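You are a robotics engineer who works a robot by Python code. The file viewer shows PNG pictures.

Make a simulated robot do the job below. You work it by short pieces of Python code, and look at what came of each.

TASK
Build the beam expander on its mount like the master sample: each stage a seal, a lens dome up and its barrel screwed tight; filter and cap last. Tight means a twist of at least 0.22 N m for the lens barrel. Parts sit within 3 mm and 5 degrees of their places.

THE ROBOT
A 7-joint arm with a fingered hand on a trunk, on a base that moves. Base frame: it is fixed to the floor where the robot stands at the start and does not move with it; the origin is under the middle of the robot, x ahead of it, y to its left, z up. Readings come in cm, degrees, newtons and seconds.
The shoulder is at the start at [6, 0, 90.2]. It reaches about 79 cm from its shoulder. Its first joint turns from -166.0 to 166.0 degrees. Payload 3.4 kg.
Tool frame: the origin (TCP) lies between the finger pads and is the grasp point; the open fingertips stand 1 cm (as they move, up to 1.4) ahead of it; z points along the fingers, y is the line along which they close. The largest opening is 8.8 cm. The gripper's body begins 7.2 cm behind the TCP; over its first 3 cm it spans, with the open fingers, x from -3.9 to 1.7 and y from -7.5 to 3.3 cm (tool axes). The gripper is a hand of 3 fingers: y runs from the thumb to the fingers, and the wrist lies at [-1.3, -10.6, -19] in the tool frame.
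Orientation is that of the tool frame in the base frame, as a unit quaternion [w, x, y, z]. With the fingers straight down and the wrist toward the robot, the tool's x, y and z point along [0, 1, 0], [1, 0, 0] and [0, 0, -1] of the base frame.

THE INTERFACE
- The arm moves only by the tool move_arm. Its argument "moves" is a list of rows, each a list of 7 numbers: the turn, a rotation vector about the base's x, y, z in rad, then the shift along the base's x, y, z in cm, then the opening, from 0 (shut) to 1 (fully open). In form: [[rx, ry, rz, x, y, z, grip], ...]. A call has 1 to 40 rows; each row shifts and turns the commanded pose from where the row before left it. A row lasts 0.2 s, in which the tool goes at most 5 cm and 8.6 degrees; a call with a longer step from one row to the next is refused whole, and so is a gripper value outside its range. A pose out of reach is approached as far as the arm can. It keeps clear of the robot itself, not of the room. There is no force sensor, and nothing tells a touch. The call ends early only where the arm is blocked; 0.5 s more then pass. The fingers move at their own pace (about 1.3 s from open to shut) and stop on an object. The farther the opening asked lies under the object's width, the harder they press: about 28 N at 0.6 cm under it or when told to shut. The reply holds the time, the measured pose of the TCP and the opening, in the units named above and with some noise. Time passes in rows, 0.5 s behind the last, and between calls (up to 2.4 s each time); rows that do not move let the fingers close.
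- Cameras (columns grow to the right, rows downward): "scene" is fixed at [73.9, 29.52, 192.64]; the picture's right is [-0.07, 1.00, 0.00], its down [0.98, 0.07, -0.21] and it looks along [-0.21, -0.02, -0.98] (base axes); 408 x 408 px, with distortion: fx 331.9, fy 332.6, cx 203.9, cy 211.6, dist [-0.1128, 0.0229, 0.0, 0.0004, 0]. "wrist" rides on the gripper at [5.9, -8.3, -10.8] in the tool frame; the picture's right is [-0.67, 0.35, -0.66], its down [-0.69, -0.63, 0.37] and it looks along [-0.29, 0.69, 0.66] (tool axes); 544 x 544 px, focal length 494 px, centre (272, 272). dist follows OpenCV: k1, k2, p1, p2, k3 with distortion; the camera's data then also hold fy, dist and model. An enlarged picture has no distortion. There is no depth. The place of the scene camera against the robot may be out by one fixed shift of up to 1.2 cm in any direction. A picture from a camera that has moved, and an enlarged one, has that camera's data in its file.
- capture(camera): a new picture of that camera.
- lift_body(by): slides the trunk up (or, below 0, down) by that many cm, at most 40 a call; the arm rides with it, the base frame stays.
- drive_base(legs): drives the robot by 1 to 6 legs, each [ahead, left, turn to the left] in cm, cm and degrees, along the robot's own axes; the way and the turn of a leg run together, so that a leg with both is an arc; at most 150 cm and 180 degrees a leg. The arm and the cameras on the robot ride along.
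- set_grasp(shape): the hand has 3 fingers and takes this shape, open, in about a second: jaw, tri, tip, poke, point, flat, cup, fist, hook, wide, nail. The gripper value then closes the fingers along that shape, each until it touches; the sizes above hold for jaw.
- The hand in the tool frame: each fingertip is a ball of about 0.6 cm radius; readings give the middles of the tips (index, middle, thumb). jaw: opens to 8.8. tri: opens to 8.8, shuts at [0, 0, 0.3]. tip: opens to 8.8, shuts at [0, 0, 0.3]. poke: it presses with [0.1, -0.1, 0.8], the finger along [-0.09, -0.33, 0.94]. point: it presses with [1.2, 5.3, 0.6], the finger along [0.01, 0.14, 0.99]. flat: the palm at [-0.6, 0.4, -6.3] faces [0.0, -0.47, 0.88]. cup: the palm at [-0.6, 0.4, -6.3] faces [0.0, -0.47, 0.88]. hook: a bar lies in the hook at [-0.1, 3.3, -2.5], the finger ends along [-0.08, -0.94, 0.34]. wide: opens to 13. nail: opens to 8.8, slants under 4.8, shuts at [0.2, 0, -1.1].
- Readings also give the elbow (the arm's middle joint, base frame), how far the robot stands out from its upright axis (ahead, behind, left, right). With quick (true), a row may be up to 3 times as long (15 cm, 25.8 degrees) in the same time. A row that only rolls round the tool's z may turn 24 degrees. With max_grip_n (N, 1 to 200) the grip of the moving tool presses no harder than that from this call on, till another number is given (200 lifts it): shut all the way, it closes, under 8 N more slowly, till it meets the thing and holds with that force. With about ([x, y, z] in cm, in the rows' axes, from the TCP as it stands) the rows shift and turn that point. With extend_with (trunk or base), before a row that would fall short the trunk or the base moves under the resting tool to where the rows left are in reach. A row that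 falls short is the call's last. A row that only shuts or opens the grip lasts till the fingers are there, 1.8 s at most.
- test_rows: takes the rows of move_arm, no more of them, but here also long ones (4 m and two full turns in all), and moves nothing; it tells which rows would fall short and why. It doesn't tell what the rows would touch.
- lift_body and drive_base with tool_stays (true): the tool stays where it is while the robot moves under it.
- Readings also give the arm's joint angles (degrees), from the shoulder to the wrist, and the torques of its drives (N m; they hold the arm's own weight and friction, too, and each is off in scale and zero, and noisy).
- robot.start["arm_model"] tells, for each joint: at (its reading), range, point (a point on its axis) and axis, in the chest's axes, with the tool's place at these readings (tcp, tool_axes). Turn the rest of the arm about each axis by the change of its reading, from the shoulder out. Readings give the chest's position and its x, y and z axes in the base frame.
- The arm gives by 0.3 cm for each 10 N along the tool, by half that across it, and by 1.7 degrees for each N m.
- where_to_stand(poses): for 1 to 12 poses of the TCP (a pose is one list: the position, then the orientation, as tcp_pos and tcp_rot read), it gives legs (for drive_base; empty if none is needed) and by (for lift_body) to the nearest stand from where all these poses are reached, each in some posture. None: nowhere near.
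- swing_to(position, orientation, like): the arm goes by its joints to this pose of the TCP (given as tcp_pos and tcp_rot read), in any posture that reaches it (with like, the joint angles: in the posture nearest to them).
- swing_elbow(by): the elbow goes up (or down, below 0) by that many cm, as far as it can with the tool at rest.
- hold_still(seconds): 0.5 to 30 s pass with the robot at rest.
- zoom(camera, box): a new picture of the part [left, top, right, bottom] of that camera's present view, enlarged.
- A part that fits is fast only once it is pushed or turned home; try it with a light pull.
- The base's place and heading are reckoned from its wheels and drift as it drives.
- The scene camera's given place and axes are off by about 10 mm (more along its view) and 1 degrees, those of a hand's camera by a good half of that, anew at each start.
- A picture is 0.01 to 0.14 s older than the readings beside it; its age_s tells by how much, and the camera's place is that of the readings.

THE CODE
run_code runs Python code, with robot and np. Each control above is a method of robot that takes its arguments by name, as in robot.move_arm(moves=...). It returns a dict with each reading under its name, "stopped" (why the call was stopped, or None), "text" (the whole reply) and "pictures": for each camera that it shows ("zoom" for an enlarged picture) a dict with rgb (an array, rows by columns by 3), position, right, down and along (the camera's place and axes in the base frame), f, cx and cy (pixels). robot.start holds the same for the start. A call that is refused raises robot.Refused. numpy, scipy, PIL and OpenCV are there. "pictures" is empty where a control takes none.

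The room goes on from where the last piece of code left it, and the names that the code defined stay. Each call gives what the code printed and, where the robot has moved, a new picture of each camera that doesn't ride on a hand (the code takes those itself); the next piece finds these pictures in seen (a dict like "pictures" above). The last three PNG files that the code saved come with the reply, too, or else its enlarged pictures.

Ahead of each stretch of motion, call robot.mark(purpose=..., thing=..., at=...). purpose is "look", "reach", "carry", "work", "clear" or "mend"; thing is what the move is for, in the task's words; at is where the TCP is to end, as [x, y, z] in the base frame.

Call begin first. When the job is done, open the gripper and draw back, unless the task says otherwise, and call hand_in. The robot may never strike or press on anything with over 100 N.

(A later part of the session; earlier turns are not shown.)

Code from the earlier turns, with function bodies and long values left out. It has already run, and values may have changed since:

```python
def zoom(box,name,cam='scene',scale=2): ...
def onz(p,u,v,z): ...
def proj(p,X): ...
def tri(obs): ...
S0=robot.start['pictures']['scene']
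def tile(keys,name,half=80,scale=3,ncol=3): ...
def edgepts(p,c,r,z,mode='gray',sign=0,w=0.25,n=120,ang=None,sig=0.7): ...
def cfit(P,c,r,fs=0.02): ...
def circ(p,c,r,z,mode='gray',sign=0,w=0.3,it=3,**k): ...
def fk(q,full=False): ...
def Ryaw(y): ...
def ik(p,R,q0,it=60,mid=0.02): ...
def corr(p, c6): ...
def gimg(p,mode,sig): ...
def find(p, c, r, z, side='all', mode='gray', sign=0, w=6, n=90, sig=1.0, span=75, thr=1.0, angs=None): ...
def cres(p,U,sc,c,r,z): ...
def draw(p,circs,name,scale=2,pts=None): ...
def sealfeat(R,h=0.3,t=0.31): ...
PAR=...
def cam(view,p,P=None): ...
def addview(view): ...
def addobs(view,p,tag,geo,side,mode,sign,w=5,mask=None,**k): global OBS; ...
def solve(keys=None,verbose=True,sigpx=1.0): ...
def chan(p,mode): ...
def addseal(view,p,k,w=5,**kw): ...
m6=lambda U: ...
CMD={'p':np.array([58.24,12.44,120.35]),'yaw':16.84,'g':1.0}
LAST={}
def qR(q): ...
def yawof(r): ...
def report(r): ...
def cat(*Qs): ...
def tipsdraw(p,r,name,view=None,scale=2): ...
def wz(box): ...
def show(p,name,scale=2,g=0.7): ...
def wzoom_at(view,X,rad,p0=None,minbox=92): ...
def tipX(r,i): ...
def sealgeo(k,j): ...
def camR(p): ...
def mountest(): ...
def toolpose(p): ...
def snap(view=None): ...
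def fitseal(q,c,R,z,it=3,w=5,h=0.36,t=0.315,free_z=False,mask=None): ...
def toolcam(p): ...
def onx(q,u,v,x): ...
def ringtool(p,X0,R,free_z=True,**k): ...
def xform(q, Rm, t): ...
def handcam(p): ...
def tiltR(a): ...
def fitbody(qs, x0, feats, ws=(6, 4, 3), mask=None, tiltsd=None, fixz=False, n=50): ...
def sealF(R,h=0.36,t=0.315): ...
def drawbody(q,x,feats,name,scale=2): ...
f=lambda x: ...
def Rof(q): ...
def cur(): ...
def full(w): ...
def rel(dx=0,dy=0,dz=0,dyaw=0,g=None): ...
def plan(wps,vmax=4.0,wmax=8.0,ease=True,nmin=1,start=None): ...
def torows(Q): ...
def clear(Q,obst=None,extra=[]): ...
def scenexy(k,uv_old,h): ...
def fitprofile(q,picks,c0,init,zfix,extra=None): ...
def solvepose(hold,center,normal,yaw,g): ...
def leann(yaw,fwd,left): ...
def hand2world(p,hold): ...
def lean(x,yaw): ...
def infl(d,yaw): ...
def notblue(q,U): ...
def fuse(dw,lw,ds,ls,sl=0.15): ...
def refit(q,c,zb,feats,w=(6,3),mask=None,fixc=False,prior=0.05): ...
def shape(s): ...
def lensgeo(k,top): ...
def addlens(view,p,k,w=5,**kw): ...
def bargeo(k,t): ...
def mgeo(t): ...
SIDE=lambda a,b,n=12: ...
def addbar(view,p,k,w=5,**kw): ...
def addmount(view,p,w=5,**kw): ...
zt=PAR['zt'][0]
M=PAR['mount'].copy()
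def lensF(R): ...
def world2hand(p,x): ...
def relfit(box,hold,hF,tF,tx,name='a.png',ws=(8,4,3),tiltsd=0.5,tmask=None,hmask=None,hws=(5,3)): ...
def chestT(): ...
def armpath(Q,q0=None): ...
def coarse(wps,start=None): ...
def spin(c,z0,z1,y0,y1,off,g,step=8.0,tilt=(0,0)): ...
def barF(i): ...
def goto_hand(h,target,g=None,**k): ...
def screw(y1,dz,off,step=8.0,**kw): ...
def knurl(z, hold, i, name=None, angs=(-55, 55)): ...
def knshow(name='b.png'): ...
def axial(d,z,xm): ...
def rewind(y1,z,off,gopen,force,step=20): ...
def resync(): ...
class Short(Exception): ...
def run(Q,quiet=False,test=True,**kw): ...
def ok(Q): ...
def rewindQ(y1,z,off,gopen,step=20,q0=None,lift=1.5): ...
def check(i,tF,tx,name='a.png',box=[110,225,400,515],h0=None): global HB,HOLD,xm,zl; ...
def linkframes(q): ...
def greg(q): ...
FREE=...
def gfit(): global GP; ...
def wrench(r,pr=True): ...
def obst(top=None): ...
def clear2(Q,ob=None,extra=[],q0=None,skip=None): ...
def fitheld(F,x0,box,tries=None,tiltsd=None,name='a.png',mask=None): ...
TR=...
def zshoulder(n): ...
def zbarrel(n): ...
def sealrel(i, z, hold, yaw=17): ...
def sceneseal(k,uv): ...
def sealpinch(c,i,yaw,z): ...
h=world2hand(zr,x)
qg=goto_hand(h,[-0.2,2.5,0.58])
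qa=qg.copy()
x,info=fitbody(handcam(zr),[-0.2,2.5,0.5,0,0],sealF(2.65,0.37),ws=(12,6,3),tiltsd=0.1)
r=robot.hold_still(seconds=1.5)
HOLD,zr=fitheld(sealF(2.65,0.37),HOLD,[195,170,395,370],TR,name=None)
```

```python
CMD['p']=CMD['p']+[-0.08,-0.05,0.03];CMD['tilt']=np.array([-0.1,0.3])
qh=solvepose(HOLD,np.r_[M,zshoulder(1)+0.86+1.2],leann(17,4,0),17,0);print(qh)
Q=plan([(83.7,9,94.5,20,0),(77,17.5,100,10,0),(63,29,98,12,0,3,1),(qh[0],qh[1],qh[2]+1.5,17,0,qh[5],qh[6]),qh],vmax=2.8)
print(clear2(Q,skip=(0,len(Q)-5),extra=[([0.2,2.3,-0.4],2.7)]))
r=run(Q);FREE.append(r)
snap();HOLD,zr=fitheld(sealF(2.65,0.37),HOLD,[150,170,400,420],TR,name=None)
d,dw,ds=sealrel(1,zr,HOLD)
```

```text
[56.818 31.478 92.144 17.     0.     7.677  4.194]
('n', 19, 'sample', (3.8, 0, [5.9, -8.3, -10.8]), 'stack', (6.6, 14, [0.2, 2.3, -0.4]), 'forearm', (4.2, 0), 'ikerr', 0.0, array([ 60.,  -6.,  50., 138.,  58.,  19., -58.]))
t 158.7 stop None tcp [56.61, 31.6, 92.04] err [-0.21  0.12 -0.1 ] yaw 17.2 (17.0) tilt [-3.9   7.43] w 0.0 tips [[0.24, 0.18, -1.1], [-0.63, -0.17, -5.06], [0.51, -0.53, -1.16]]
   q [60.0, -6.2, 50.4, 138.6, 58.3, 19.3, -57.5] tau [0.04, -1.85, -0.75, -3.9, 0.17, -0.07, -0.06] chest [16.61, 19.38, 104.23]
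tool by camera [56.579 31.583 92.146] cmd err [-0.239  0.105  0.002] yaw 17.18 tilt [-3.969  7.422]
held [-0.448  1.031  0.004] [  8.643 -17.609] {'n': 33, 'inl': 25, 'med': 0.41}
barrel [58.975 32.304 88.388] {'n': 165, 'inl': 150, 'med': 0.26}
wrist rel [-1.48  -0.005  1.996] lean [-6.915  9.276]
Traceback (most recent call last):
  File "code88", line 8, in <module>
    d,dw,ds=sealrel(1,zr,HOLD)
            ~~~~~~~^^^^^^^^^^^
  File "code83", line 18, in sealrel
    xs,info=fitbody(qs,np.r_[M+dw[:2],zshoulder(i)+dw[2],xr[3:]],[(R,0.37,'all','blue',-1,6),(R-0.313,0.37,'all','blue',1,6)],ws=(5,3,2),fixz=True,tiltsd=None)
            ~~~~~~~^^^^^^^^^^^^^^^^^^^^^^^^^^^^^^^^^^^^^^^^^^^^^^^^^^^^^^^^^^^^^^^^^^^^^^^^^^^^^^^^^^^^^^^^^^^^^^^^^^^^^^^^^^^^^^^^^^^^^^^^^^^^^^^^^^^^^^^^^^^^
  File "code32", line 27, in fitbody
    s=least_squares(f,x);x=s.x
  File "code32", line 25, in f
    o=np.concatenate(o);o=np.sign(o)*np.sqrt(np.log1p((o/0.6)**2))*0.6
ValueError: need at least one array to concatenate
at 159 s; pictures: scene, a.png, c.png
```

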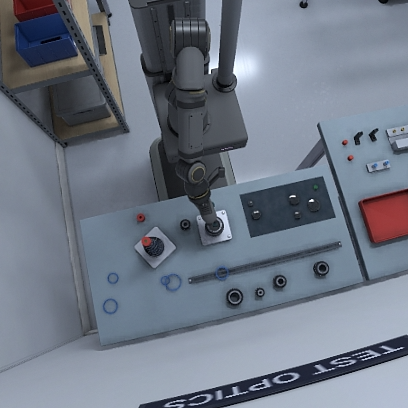

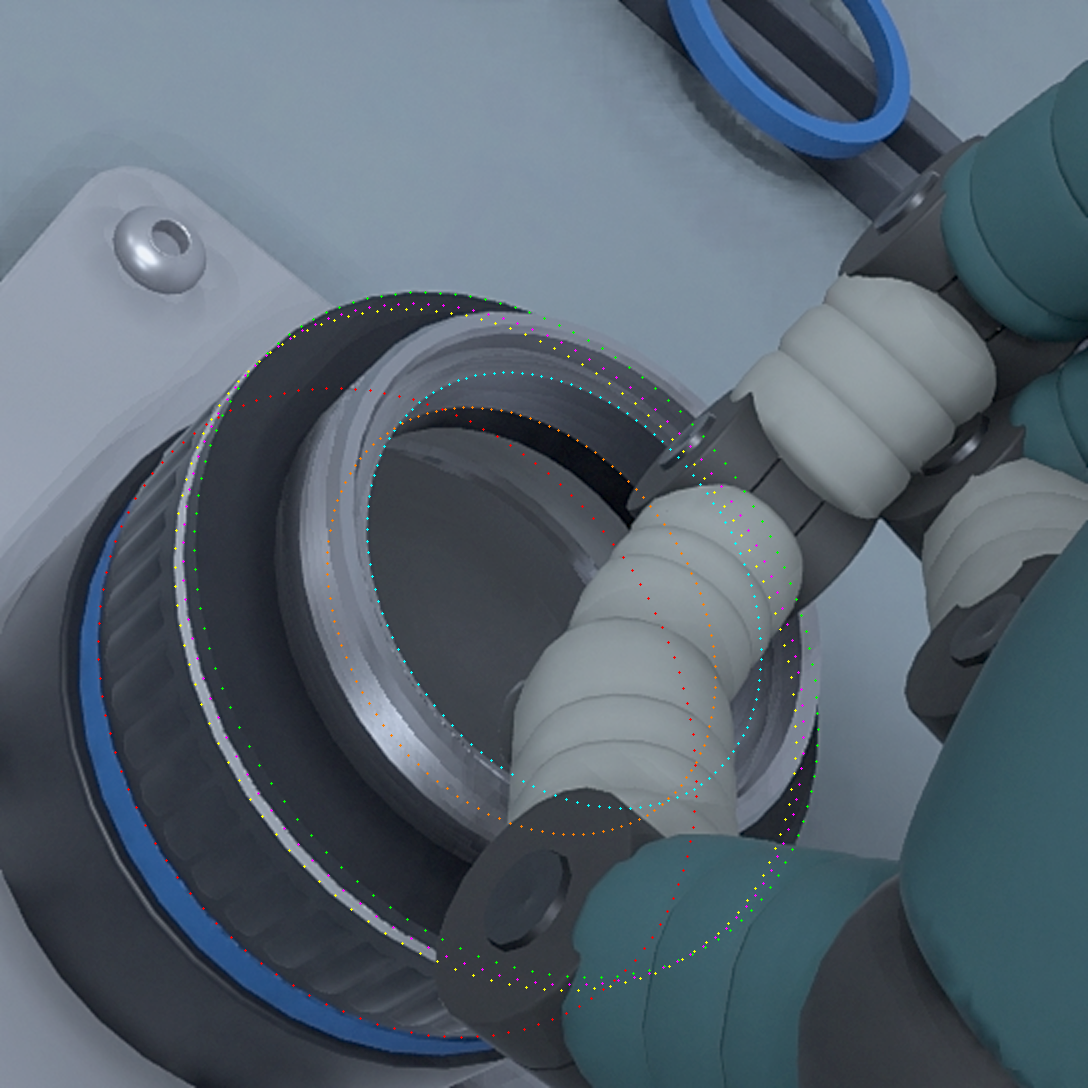

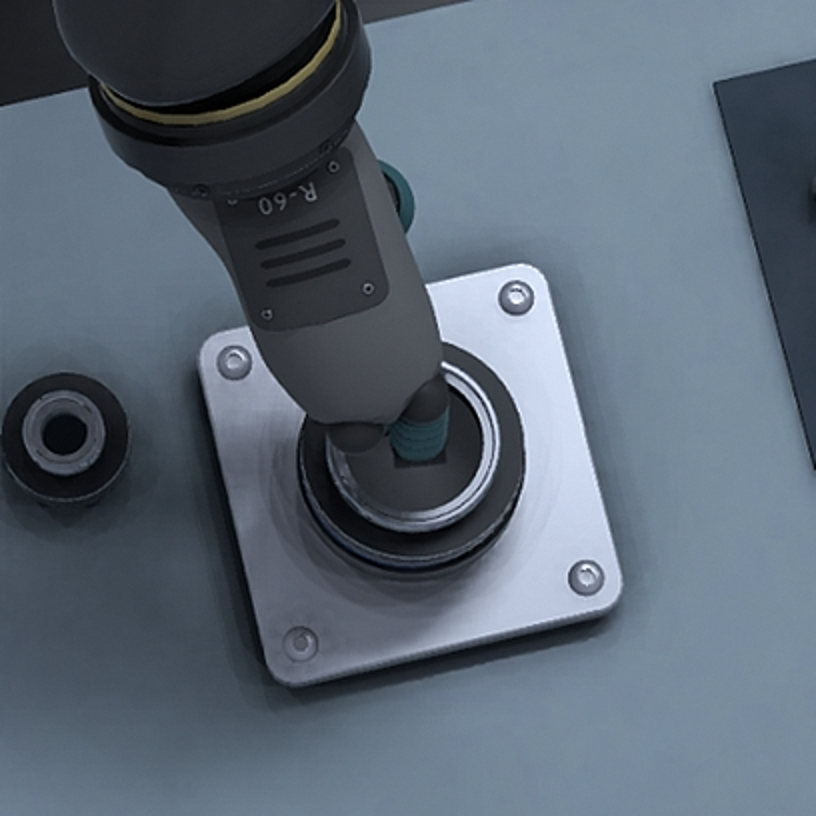

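```python
sz=zoom([138,248,206,316],'a.png');print(sz['f'])
W=robot.capture(camera='wrist')['pictures']['wrist'];show(W,'b.png')
```

```text
1949.1
at 159 s; pictures: a.png, b.png
```

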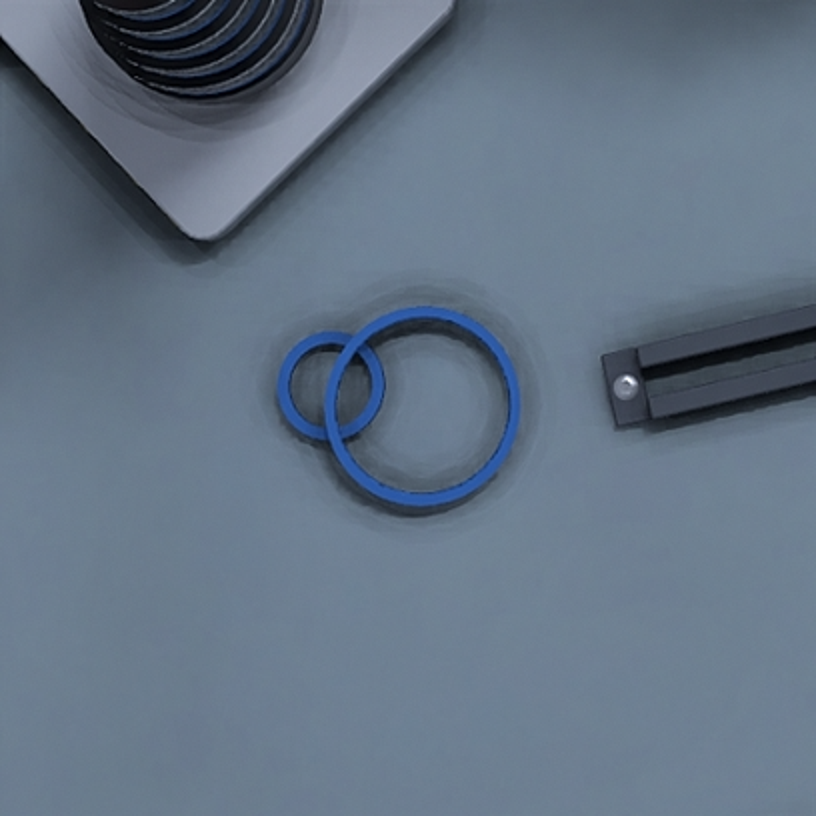

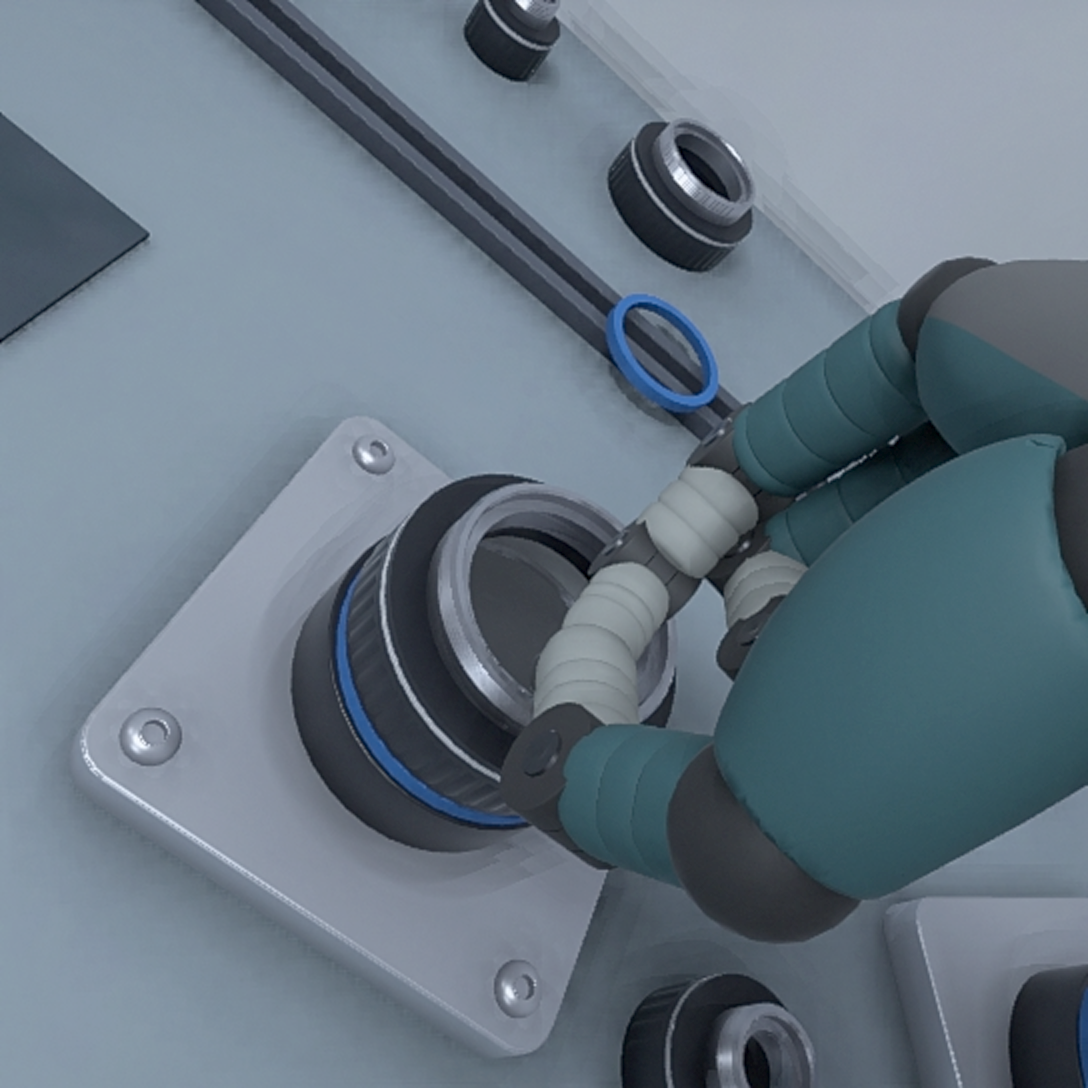

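```python
qs=cam('scene',sz)
c2=onz(qs,422/2,406/2,zt+0.55);c6=onz(qs,331/2,385/2,zt+0.37);print(c2,c6,c6[:2]-PAR['seal6'])
u=(c2-c6)[:2];u/=np.linalg.norm(u);a=np.radians(4.3)*np.array([-u[1],u[0]])
X2=np.r_[c2[:2],zt+0.2,a];print(tiltR(a)@[0,0,1.])
CMD['p']=CMD['p']+[-0.12,0.05,0]
yaw=-24
g=np.r_[c2[:2],0]-Ryaw(yaw)@[-0.2,-0.05,0]
Q=plan([(59.5,31,95.5,12,0.4,4,2),(72,24,95,-16,0.95),(g[0],g[1],91,yaw,1)])
Q2=plan([(g[0],g[1],86.0,yaw,0.72)],start=Q[-1]);print(clear2(cat(Q,Q2),skip=(4,99)))
robot.mark(purpose='mend',thing='second seal',at=[float(g[0]),float(g[1]),86.0])
r=run(Q,max_grip_n=200);FREE.append(r)
shape('jaw')
r=run(plan([(g[0],g[1],87.3,yaw,0.74)],vmax=1.2));FREE.append(r)
W=snap();zr=wz([130,230,370,470]);qw=corr(zr,PAR['cw'])
x,info=fitbody(qw,X2,sealF(2.65,0.37),ws=(20,10,5,3));h=world2hand(zr,x);print(x[:3],np.degrees(x[3:]),info,h);drawbody(qw,x,sealF(2.65,0.37),'a.png')
```

```text
[77.649 20.223 85.575] [77.267 17.681 85.395] [ 0.11  -0.025]
[0.011 0.074 0.997]
('n', 10, 'sample', (4.1, 10, [-1, -6.5, -13.5]), 'stack', (4.3, 0, [0, np.float64(-4.254131930407176), 0.0]), 'forearm', (5.1, 10), 'ikerr', 0.0, array([149., -65., 112.,  90.,  72.,  34., -14.]))
t 162.3 stop None tcp [77.95, 20.42, 91.22] err [0.17 0.04 0.22] yaw -23.8 (-24.0) tilt [ 0.35 -0.32] w 8.39 tips [[-0.05, 4.57, 0.24], [-0.67, -0.29, -3.95], [0.03, -5.02, 0.06]]
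   q [153.3, -49.2, 121.8, 88.8, 43.9, 30.1, 0.4] tau [0.35, 11.06, -4.74, -3.69, -0.11, -0.25, 0.01] chest [16.66, 19.39, 104.22]
t 163.2 stop None tcp [77.95, 20.42, 91.23] err [0.17 0.04 0.23] yaw -23.7 (-24.0) tilt [ 0.22 -0.13] w 8.42 tips [[0.5, 4.85, 0.2], [-0.87, 4.33, 0.37], [0.03, -5.02, 0.06]]
   q [153.3, -49.2, 121.8, 88.8, 43.8, 30.1, 0.4] tau [0.28, 10.75, -4.67, -3.52, -0.03, -0.35, 0.0] chest [16.66, 19.39, 104.22]
t 164.9 stop None tcp [78.06, 20.5, 87.37] err [0.28 0.12 0.07] yaw -23.7 (-24.0) tilt [ 0.22 -0.13] w 6.05 tips [[0.52, 3.57, 0.36], [-0.91, 3.67, 0.28], [0.01, -3.33, 0.37]]
   q [153.5, -54.1, 122.4, 90.0, 52.7, 27.0, -5.0] tau [0.31, 10.82, -4.68, -2.83, -0.04, -0.42, -0.01] chest [16.67, 19.25, 103.94]
tool by camera [77.968 20.437 87.426] cmd err [0.192 0.052 0.126] yaw -23.79 tilt [ 0.338 -0.204]
[77.719 20.063 85.119] [-5.809  0.072] {'n': 140, 'inl': 118, 'med': 0.44} [ 0.406 -0.148 -2.286  0.033 -0.092]
at 165 s; pictures: scene, a.png
```

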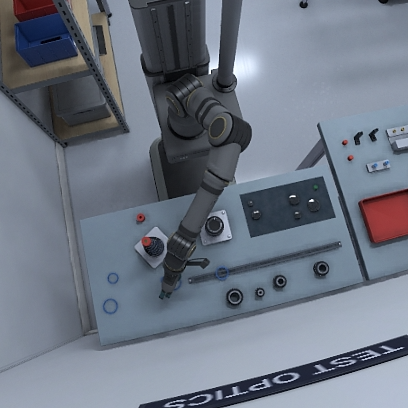

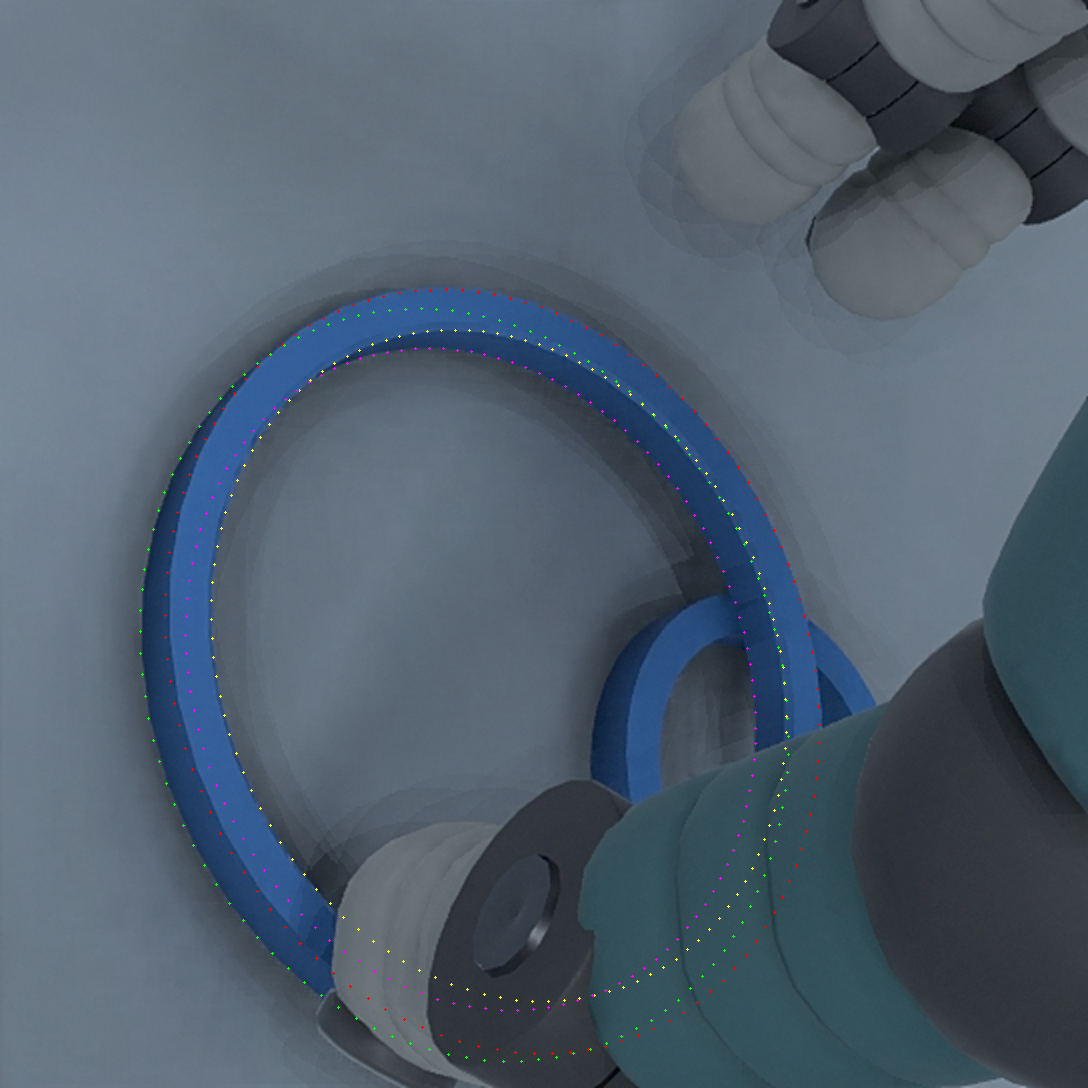

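```python
CMD['tilt']=np.array([-0.12,-0.22]);CMD['p']=CMD['p']+[0.12,0.05,0.08];CMD['yaw']+=0.2
qg=goto_hand(h,[0.22,0.08,-0.76]);qg[5:]=0;qa=qg.copy();qa[2]+=0.9
r=run(plan([qa,qg],vmax=0.6));wrench(r)
r=run(np.array([cur(),rel(g=0),rel(g=0),rel(g=0)]),max_grip_n=6);wrench(r)
snap();HOLD,zr=fitheld(sealF(2.65,0.37),[0.22,0.0,-0.76,h[3],h[4]],[165,240,375,450],name='a.png')
robot.mark(purpose='carry',thing='second seal',at=[59,32.5,91.2])
r=run(plan([rel(dz=2.5)],vmax=0.8))
snap();HOLD,zr=fitheld(sealF(2.65,0.37),HOLD,[165,240,375,450],TR,name='b.png')
```

```text
t 165.9 stop None tcp [77.73, 20.32, 86.02] err [ 0.11 -0.03  0.17] yaw -24.2 (-23.8) tilt [-0.23 -0.28] w 6.47 tips [[0.56, 3.82, 0.3], [-0.94, 3.78, 0.33], [0.1, -3.92, 0.27]]
   q [153.3, -56.2, 122.3, 90.5, 55.8, 26.4, -6.4] tau [0.44, 10.27, -4.17, -1.93, -0.01, -0.13, -0.08] chest [16.67, 19.46, 104.03]
t 165.9 hand pushes (tool x,y,z) N [-0.4 -0.3  2.3] clockwise twist -0.09 +- 0.10
t 167.6 stop None tcp [77.7, 20.32, 86.05] err [ 0.08 -0.03  0.2 ] yaw -24.2 (-23.8) tilt [-0.07 -0.32] w 4.67 tips [[0.48, 2.84, 0.42], [-0.87, 2.86, 0.28], [0.0, -3.01, 0.28]]
   q [153.3, -56.2, 122.3, 90.6, 55.8, 26.4, -6.4] tau [0.84, 9.52, -3.87, -2.4, -0.07, 0.09, -0.02] chest [16.65, 19.46, 104.03]
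t 167.6 hand pushes (tool x,y,z) N [-0.2  0.3  3.5] clockwise twist 0.00 +- 0.10
tool by camera [77.63  20.3   86.012] cmd err [ 0.011 -0.053  0.159] yaw -24.25 tilt [-0.083 -0.235]
held [ 0.205  0.058 -0.834] [ 4.329 -4.829] {'n': 126, 'inl': 91, 'med': 0.48}
t 169.0 stop None tcp [77.58, 20.29, 88.29] err [-0.04 -0.06 -0.06] yaw -24.2 (-23.8) tilt [-0.13 -0.22] w 3.99 tips [[0.49, 2.48, 0.36], [-0.9, 2.63, 0.36], [0.03, -2.83, 0.24]]
   q [151.7, -54.6, 119.2, 90.2, 53.9, 29.6, -5.1] tau [0.07, 11.02, -5.24, -2.81, -0.08, -0.36, -0.05] chest [16.68, 19.46, 104.02]
tool by camera [77.583 20.331 88.383] cmd err [-0.036 -0.022  0.03 ] yaw -24.31 tilt [-0.277 -0.3  ]
held [ 0.238 -0.277 -0.976] [ 8.858 -5.264] {'n': 129, 'inl': 123, 'med': 0.43}
at 169 s; pictures: scene, a.png, b.png
```

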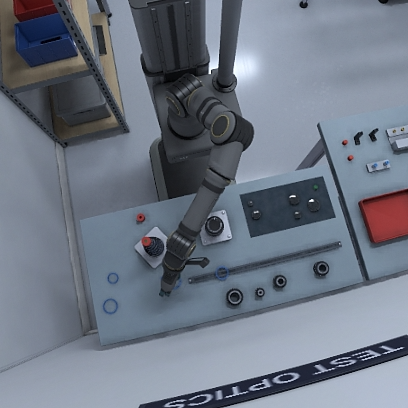

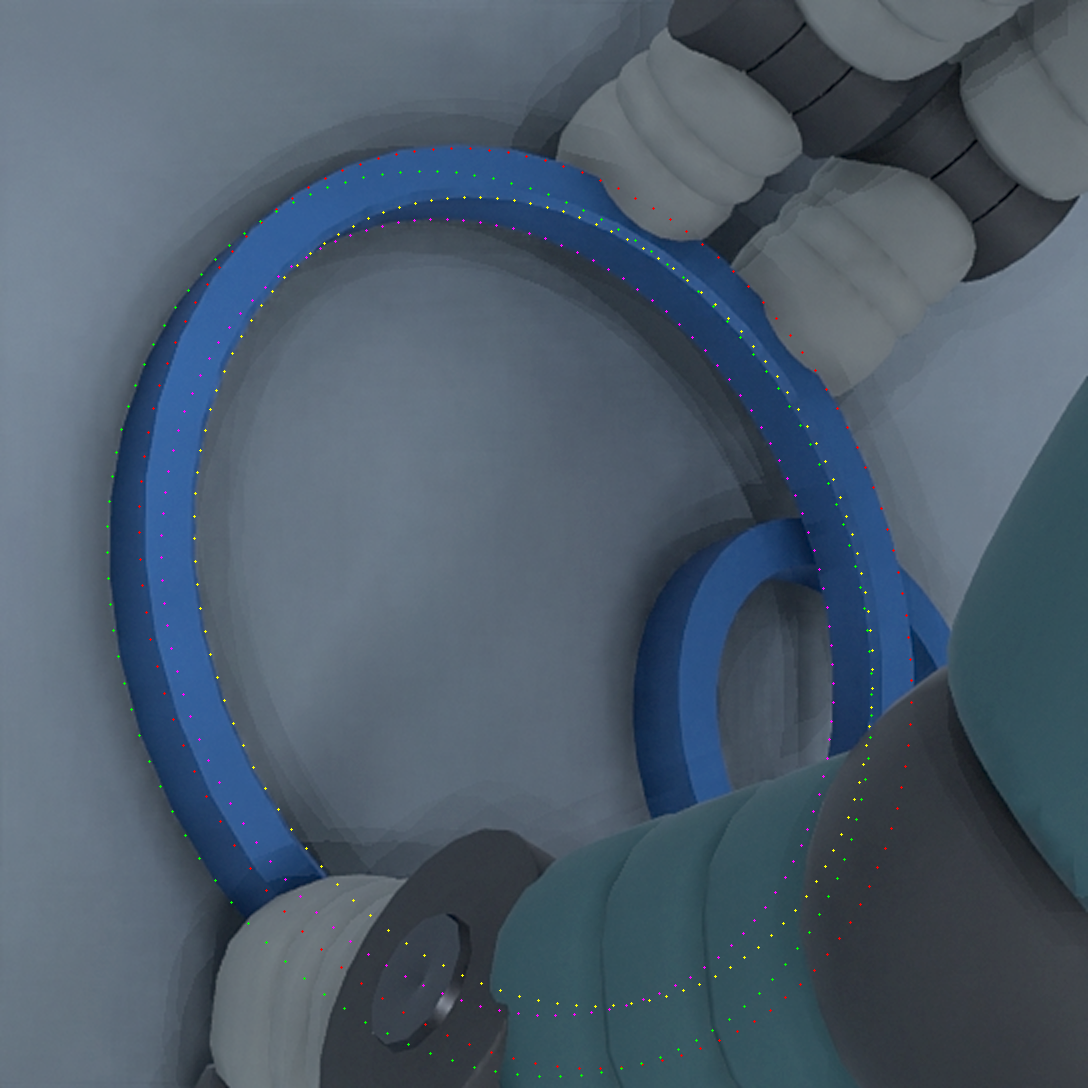

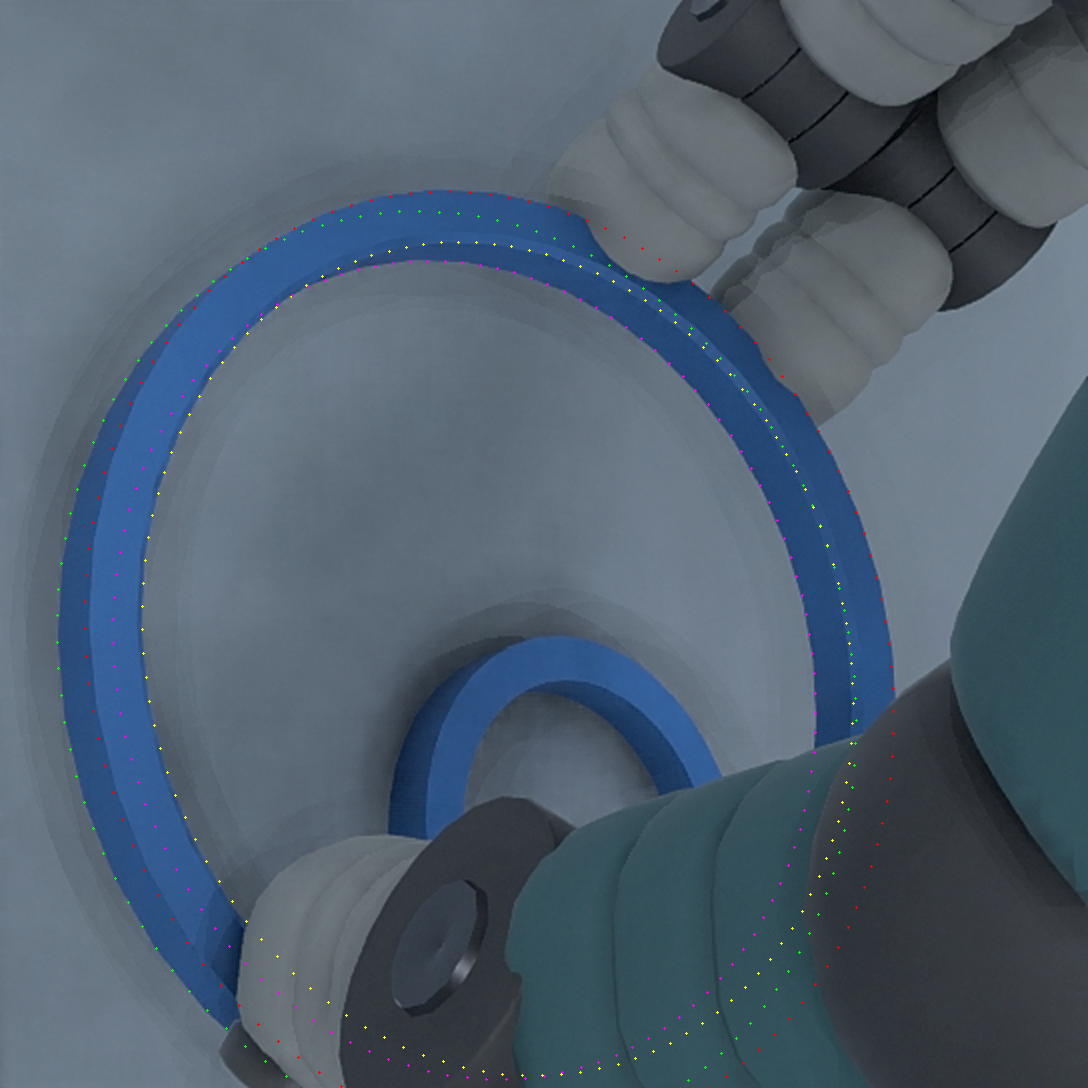

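```python
qs=cam('scene',S0)
E0=onz(qs,190,280.3,zt+0.8);E1=onz(qs,340,244,zt+0.8);print(E0,E1)
RAILD=(E1-E0)[:2]/np.linalg.norm((E1-E0)[:2]);pr=E0[:2]+RAILD*3.8;print(pr,np.degrees(np.arctan2(*RAILD[::-1])))
r=run(plan([(pr[0],pr[1]+0.2,89.0,-12,0)],vmax=1.5,wmax=3))
snap();HOLD,zr=fitheld(sealF(2.65,0.37),HOLD,[165,240,375,450],TR,name='b.png')
```

```text
[76.641 25.662 85.825] [61.786 74.295 85.825]
[75.531 29.297] 106.98657444805455
t 171.1 stop None tcp [75.68, 29.54, 88.9] err [ 0.15  0.04 -0.1 ] yaw -12.2 (-12.0) tilt [ 0.13 -0.34] w 3.99 tips [[0.49, 2.48, 0.36], [-0.9, 2.63, 0.36], [0.03, -2.83, 0.24]]
   q [141.0, -49.6, 120.8, 95.1, 53.1, 26.5, -9.6] tau [-0.06, 10.7, -4.57, -3.15, -0.03, -0.25, 0.0] chest [16.67, 19.47, 104.02]
tool by camera [75.547 29.458 88.829] cmd err [ 0.016 -0.038 -0.171] yaw -12.27 tilt [ 0.038 -0.317]
held [ 0.229 -0.291 -0.961] [ 8.815 -5.081] {'n': 129, 'inl': 128, 'med': 0.26}
at 171 s; pictures: scene, b.png
```

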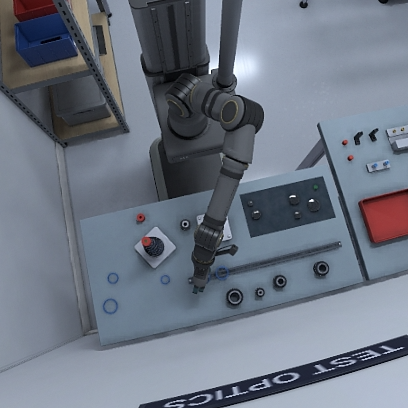

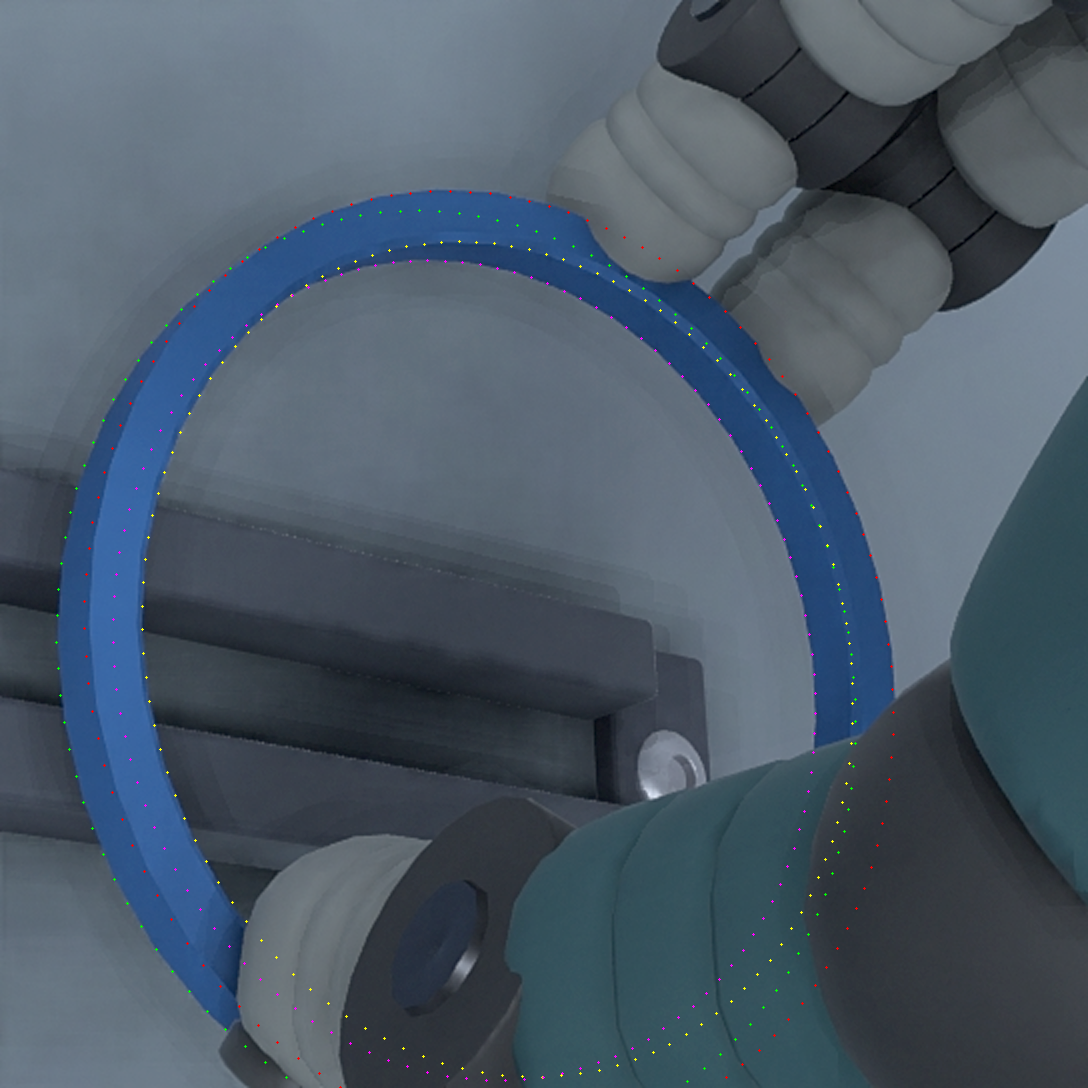

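```python
CMD['tilt']=np.array([-0.25,0.0]);CMD['yaw']-=0.2
qh=solvepose(HOLD,np.r_[M,zshoulder(1)+0.86+0.6],np.array([0,0,1.]),5,0);print(qh)
Q=plan([(71,30.3,93,-8,0,1,2),(61.5,32,95,2,0,qh[5]*0.9,qh[6]*0.9),(qh[0],qh[1],qh[2]+0.9,5,0,qh[5],qh[6]),qh],vmax=2.5,wmax=4)
print(clear2(Q,skip=(0,len(Q)-4),extra=[([-0.2,0,0],2.0)]))
r=run(Q);FREE.append(r)
snap();HOLD,zr=fitheld(sealF(2.65,0.37),HOLD,[130,235,390,495],name=None)
d,dw,ds=sealrel(1,zr,HOLD,5)
```

```text
[59.482 32.47  92.56   5.     0.     4.294  9.224]
('n', 9, 'sample', (11.2, 0, [-1, -6.5, -13.5]), 'stack', (3.5, 5, [-0.2, 0, 0]), 'forearm', (12.4, 0), 'ikerr', 0.0, array([102., -30.,  90., 127.,  60.,  36., -36.]))
t 174.3 stop None tcp [59.38, 32.41, 92.64] err [-0.1  -0.06  0.08] yaw 5.4 (5.0) tilt [-9.25  4.61] w 3.84 tips [[0.53, 2.51, 0.3], [-0.91, 2.49, 0.34], [-0.02, -2.74, 0.28]]
   q [104.6, -15.6, 97.4, 127.0, 37.8, 26.3, -20.1] tau [0.72, 3.06, -1.63, -4.02, 0.12, -0.25, -0.06] chest [16.64, 19.45, 104.02]
tool by camera [59.392 32.409 92.519] cmd err [-0.09  -0.061 -0.041] yaw 5.44 tilt [-9.259  4.477]
held [-0.136 -0.421 -0.896] [ 8.35  -7.435] {'n': 140, 'inl': 130, 'med': 0.24}
barrel [59.086 32.297 88.29 ] {'n': 193, 'inl': 174, 'med': 0.26}
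wrist rel [-0.214  0.246  1.619] lean [0.533 2.124]
scene rel [-0.144  0.197  1.619] [3.448 1.404] {'n': 34, 'inl': 34, 'med': 0.02}
fused [-0.161  0.206  1.517]
at 174 s; pictures: scene, a.png, c.png
```

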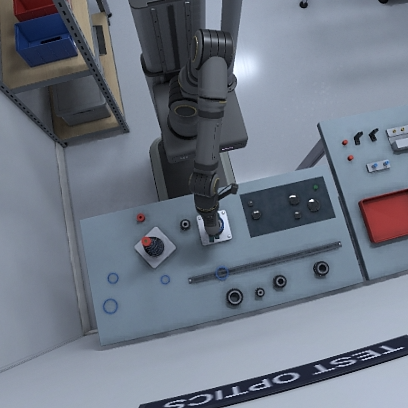

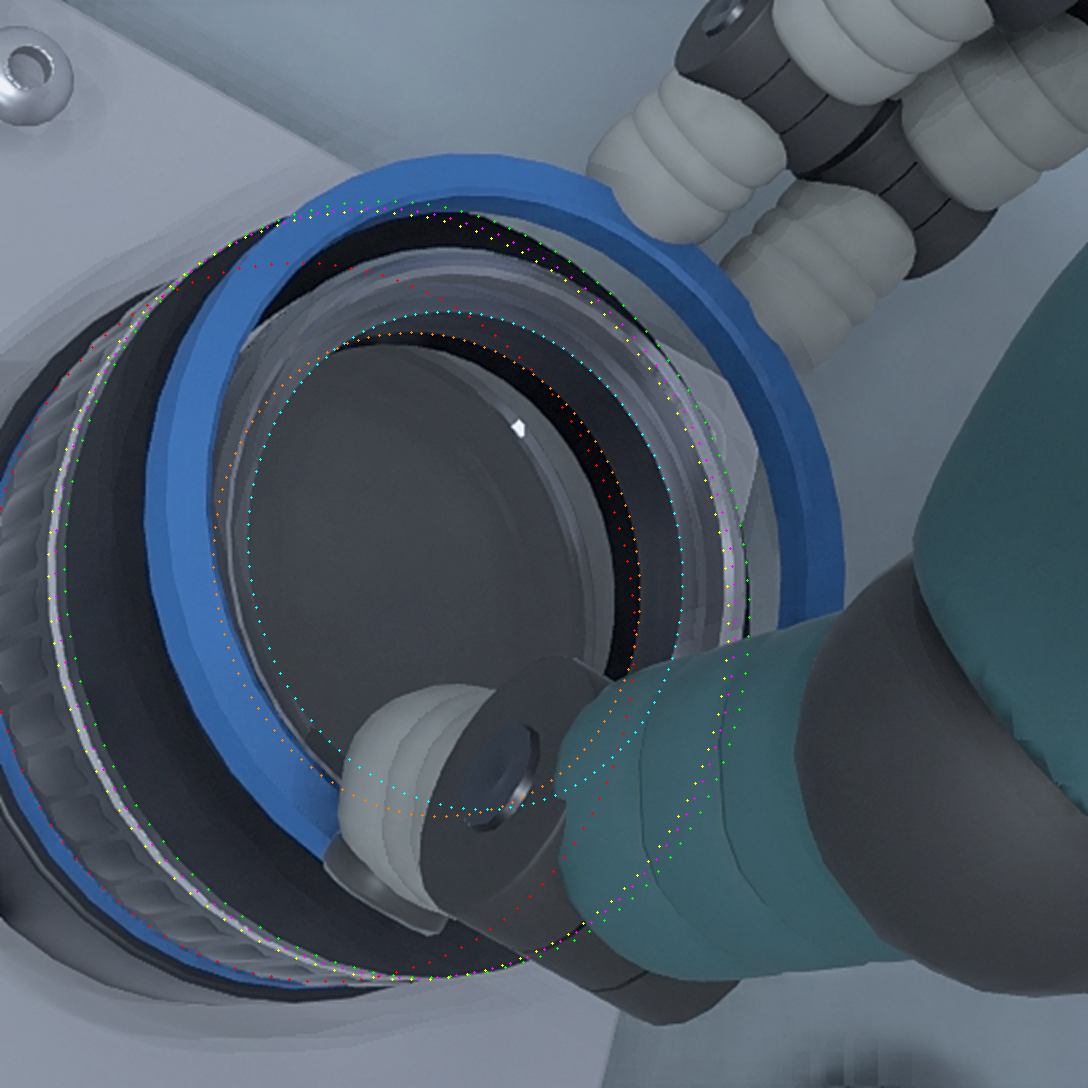

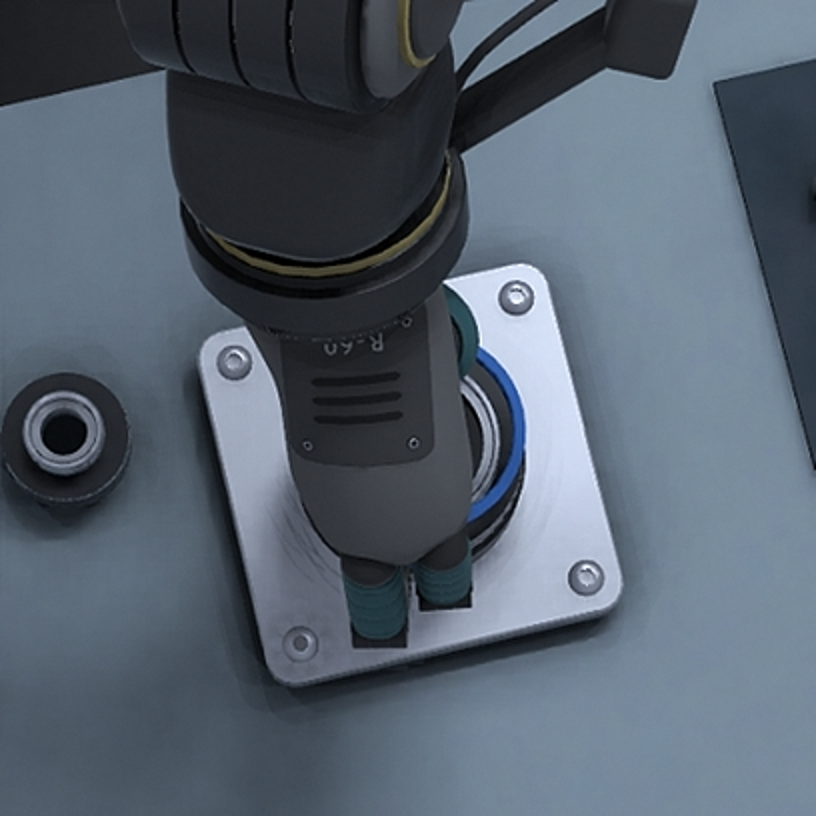

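```python
import inspect
robot.mark(purpose='carry',thing='second seal',at=[59.66,32.25,91.3])
r=run(plan([rel(0.18,-0.22,-0.5)],vmax=0.4))
snap();HOLD,zr=fitheld(sealF(2.65,0.37),HOLD,[130,235,390,495],name=None);d,dw,ds=sealrel(1,zr,HOLD,5)
show(zr,'b.png')
```

```text
t 175.0 stop None tcp [59.52, 32.32, 92.12] err [-0.14  0.07  0.06] yaw 5.4 (5.0) tilt [-9.25  4.61] w 3.84 tips [[0.53, 2.51, 0.3], [-0.91, 2.49, 0.34], [-0.02, -2.74, 0.28]]
   q [108.7, -15.9, 101.2, 126.9, 39.3, 25.5, -21.8] tau [0.85, 3.27, -1.52, -3.77, 0.11, -0.28, -0.04] chest [16.64, 19.45, 104.02]
tool by camera [59.631 32.277 92.017] cmd err [-0.031  0.027 -0.043] yaw 5.40 tilt [-9.411  4.545]
held [-0.126 -0.402 -0.921] [ 8.562 -7.583] {'n': 140, 'inl': 123, 'med': 0.24}
barrel [59.106 32.327 88.329] {'n': 191, 'inl': 176, 'med': 0.25}
wrist rel [0.02  0.08  1.049] lean [0.476 2.198]
scene rel [0.057 0.032 1.049] [4.043 4.237] {'n': 34, 'inl': 34, 'med': 0.01}
fused [0.05  0.046 0.985]
at 175 s; pictures: scene, a.png, c.png, b.png
```

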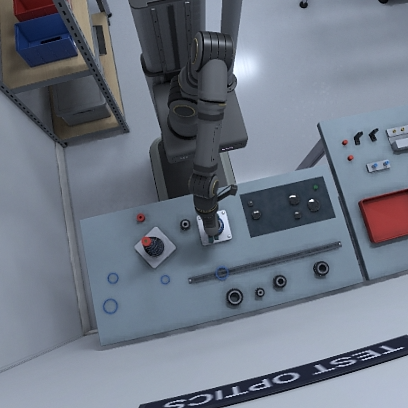

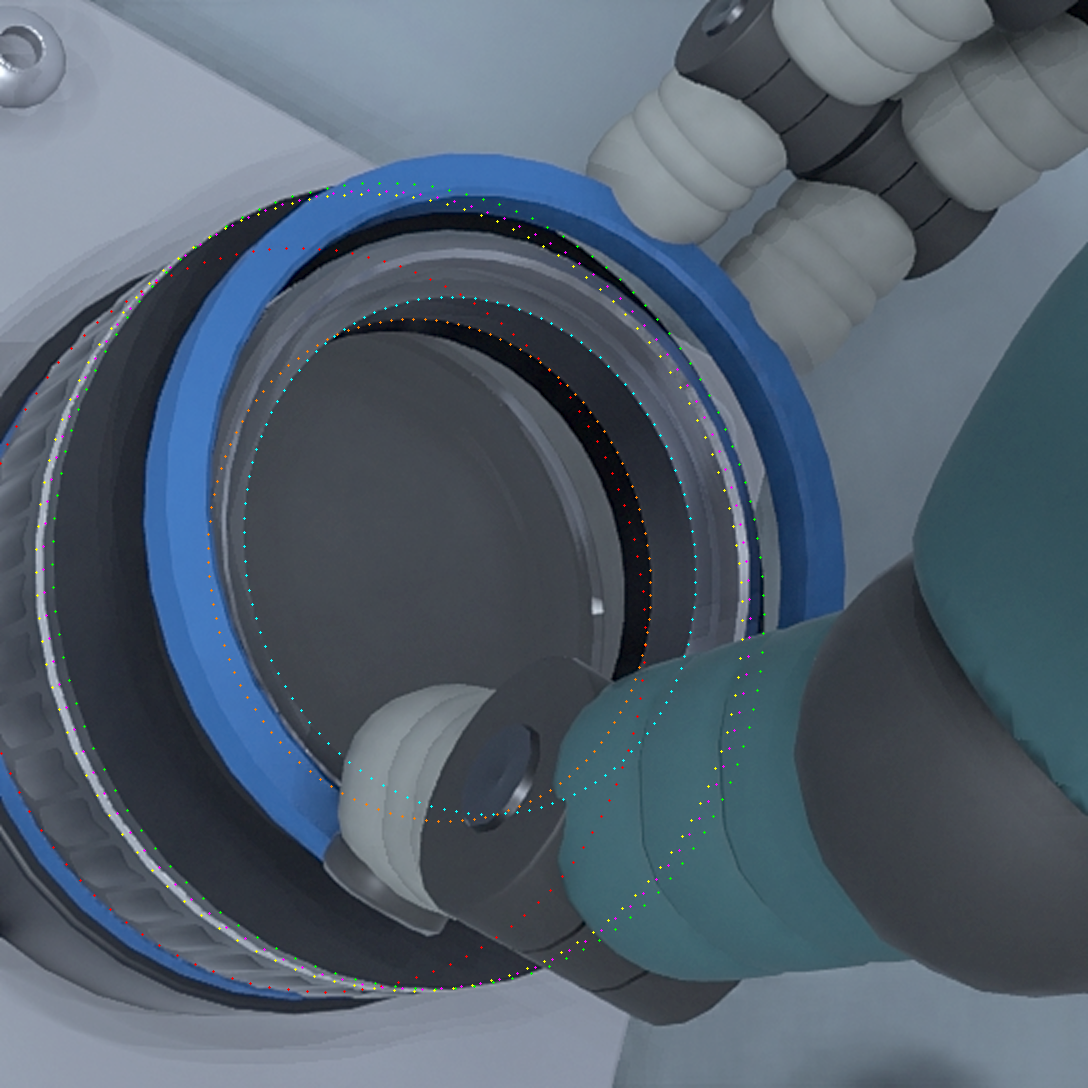

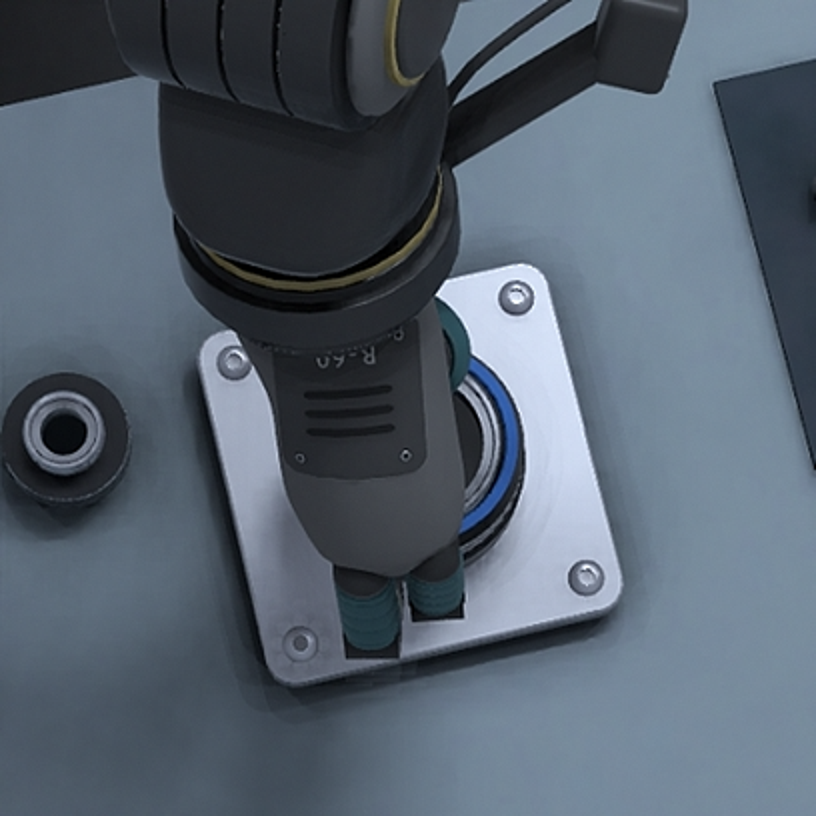

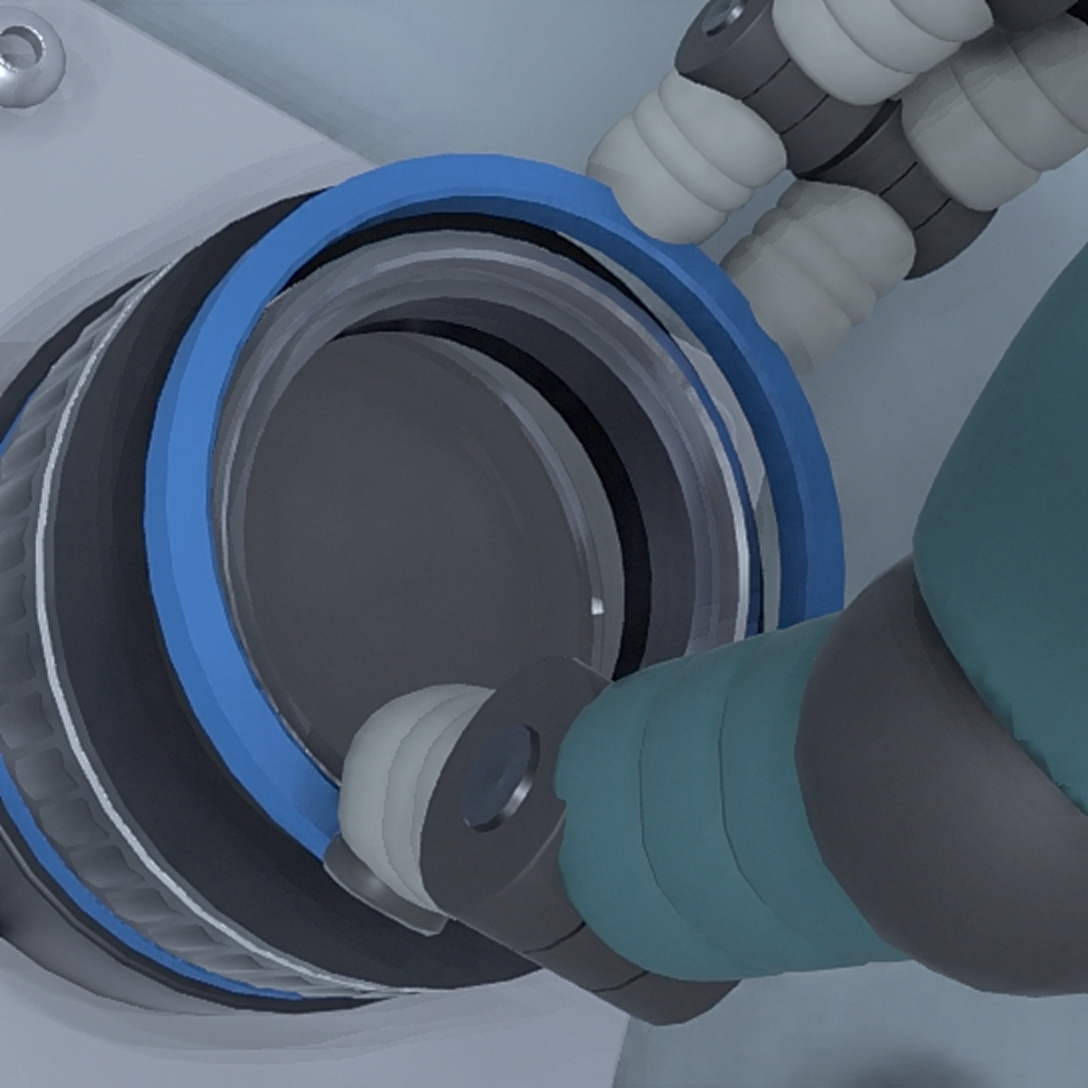

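```python
r=run(plan([rel(-0.035,-0.055,-0.08),rel(-0.04,-0.06,-0.45)],vmax=0.25,ease=False))
snap();HOLD,zr=fitheld(sealF(2.65,0.37),HOLD,[130,235,390,495],name=None);d,dw,ds=sealrel(1,zr,HOLD,5)
show(zr,'b.png')
```

```text
t 176.0 stop None tcp [59.72, 32.16, 91.55] err [ 0.1  -0.03 -0.06] yaw 5.4 (5.0) tilt [-9.16  4.53] w 3.86 tips [[0.43, 2.5, 0.27], [-0.89, 2.43, 0.28], [0.02, -2.77, 0.33]]
   q [111.1, -16.0, 103.6, 127.3, 40.7, 24.6, -23.2] tau [0.2, 3.75, -1.37, -2.82, -0.08, 0.0, -0.03] chest [16.66, 19.29, 104.16]
tool by camera [59.692 32.173 91.514] cmd err [ 0.07  -0.018 -0.096] yaw 5.30 tilt [-9.19   4.549]
held [-0.118 -0.398 -0.955] [ 9.214 -8.289] {'n': 106, 'inl': 92, 'med': 0.26}
barrel [59.136 32.298 88.308] {'n': 196, 'inl': 179, 'med': 0.25}
wrist rel [0.053 0.001 0.53 ] lean [-0.388  2.93 ]
scene rel [ 0.019 -0.021  0.53 ] [ 0.568 11.087] {'n': 35, 'inl': 34, 'med': 0.21}
fused [ 0.031 -0.006  0.557]
at 176 s; pictures: scene, a.png, c.png, b.png
```

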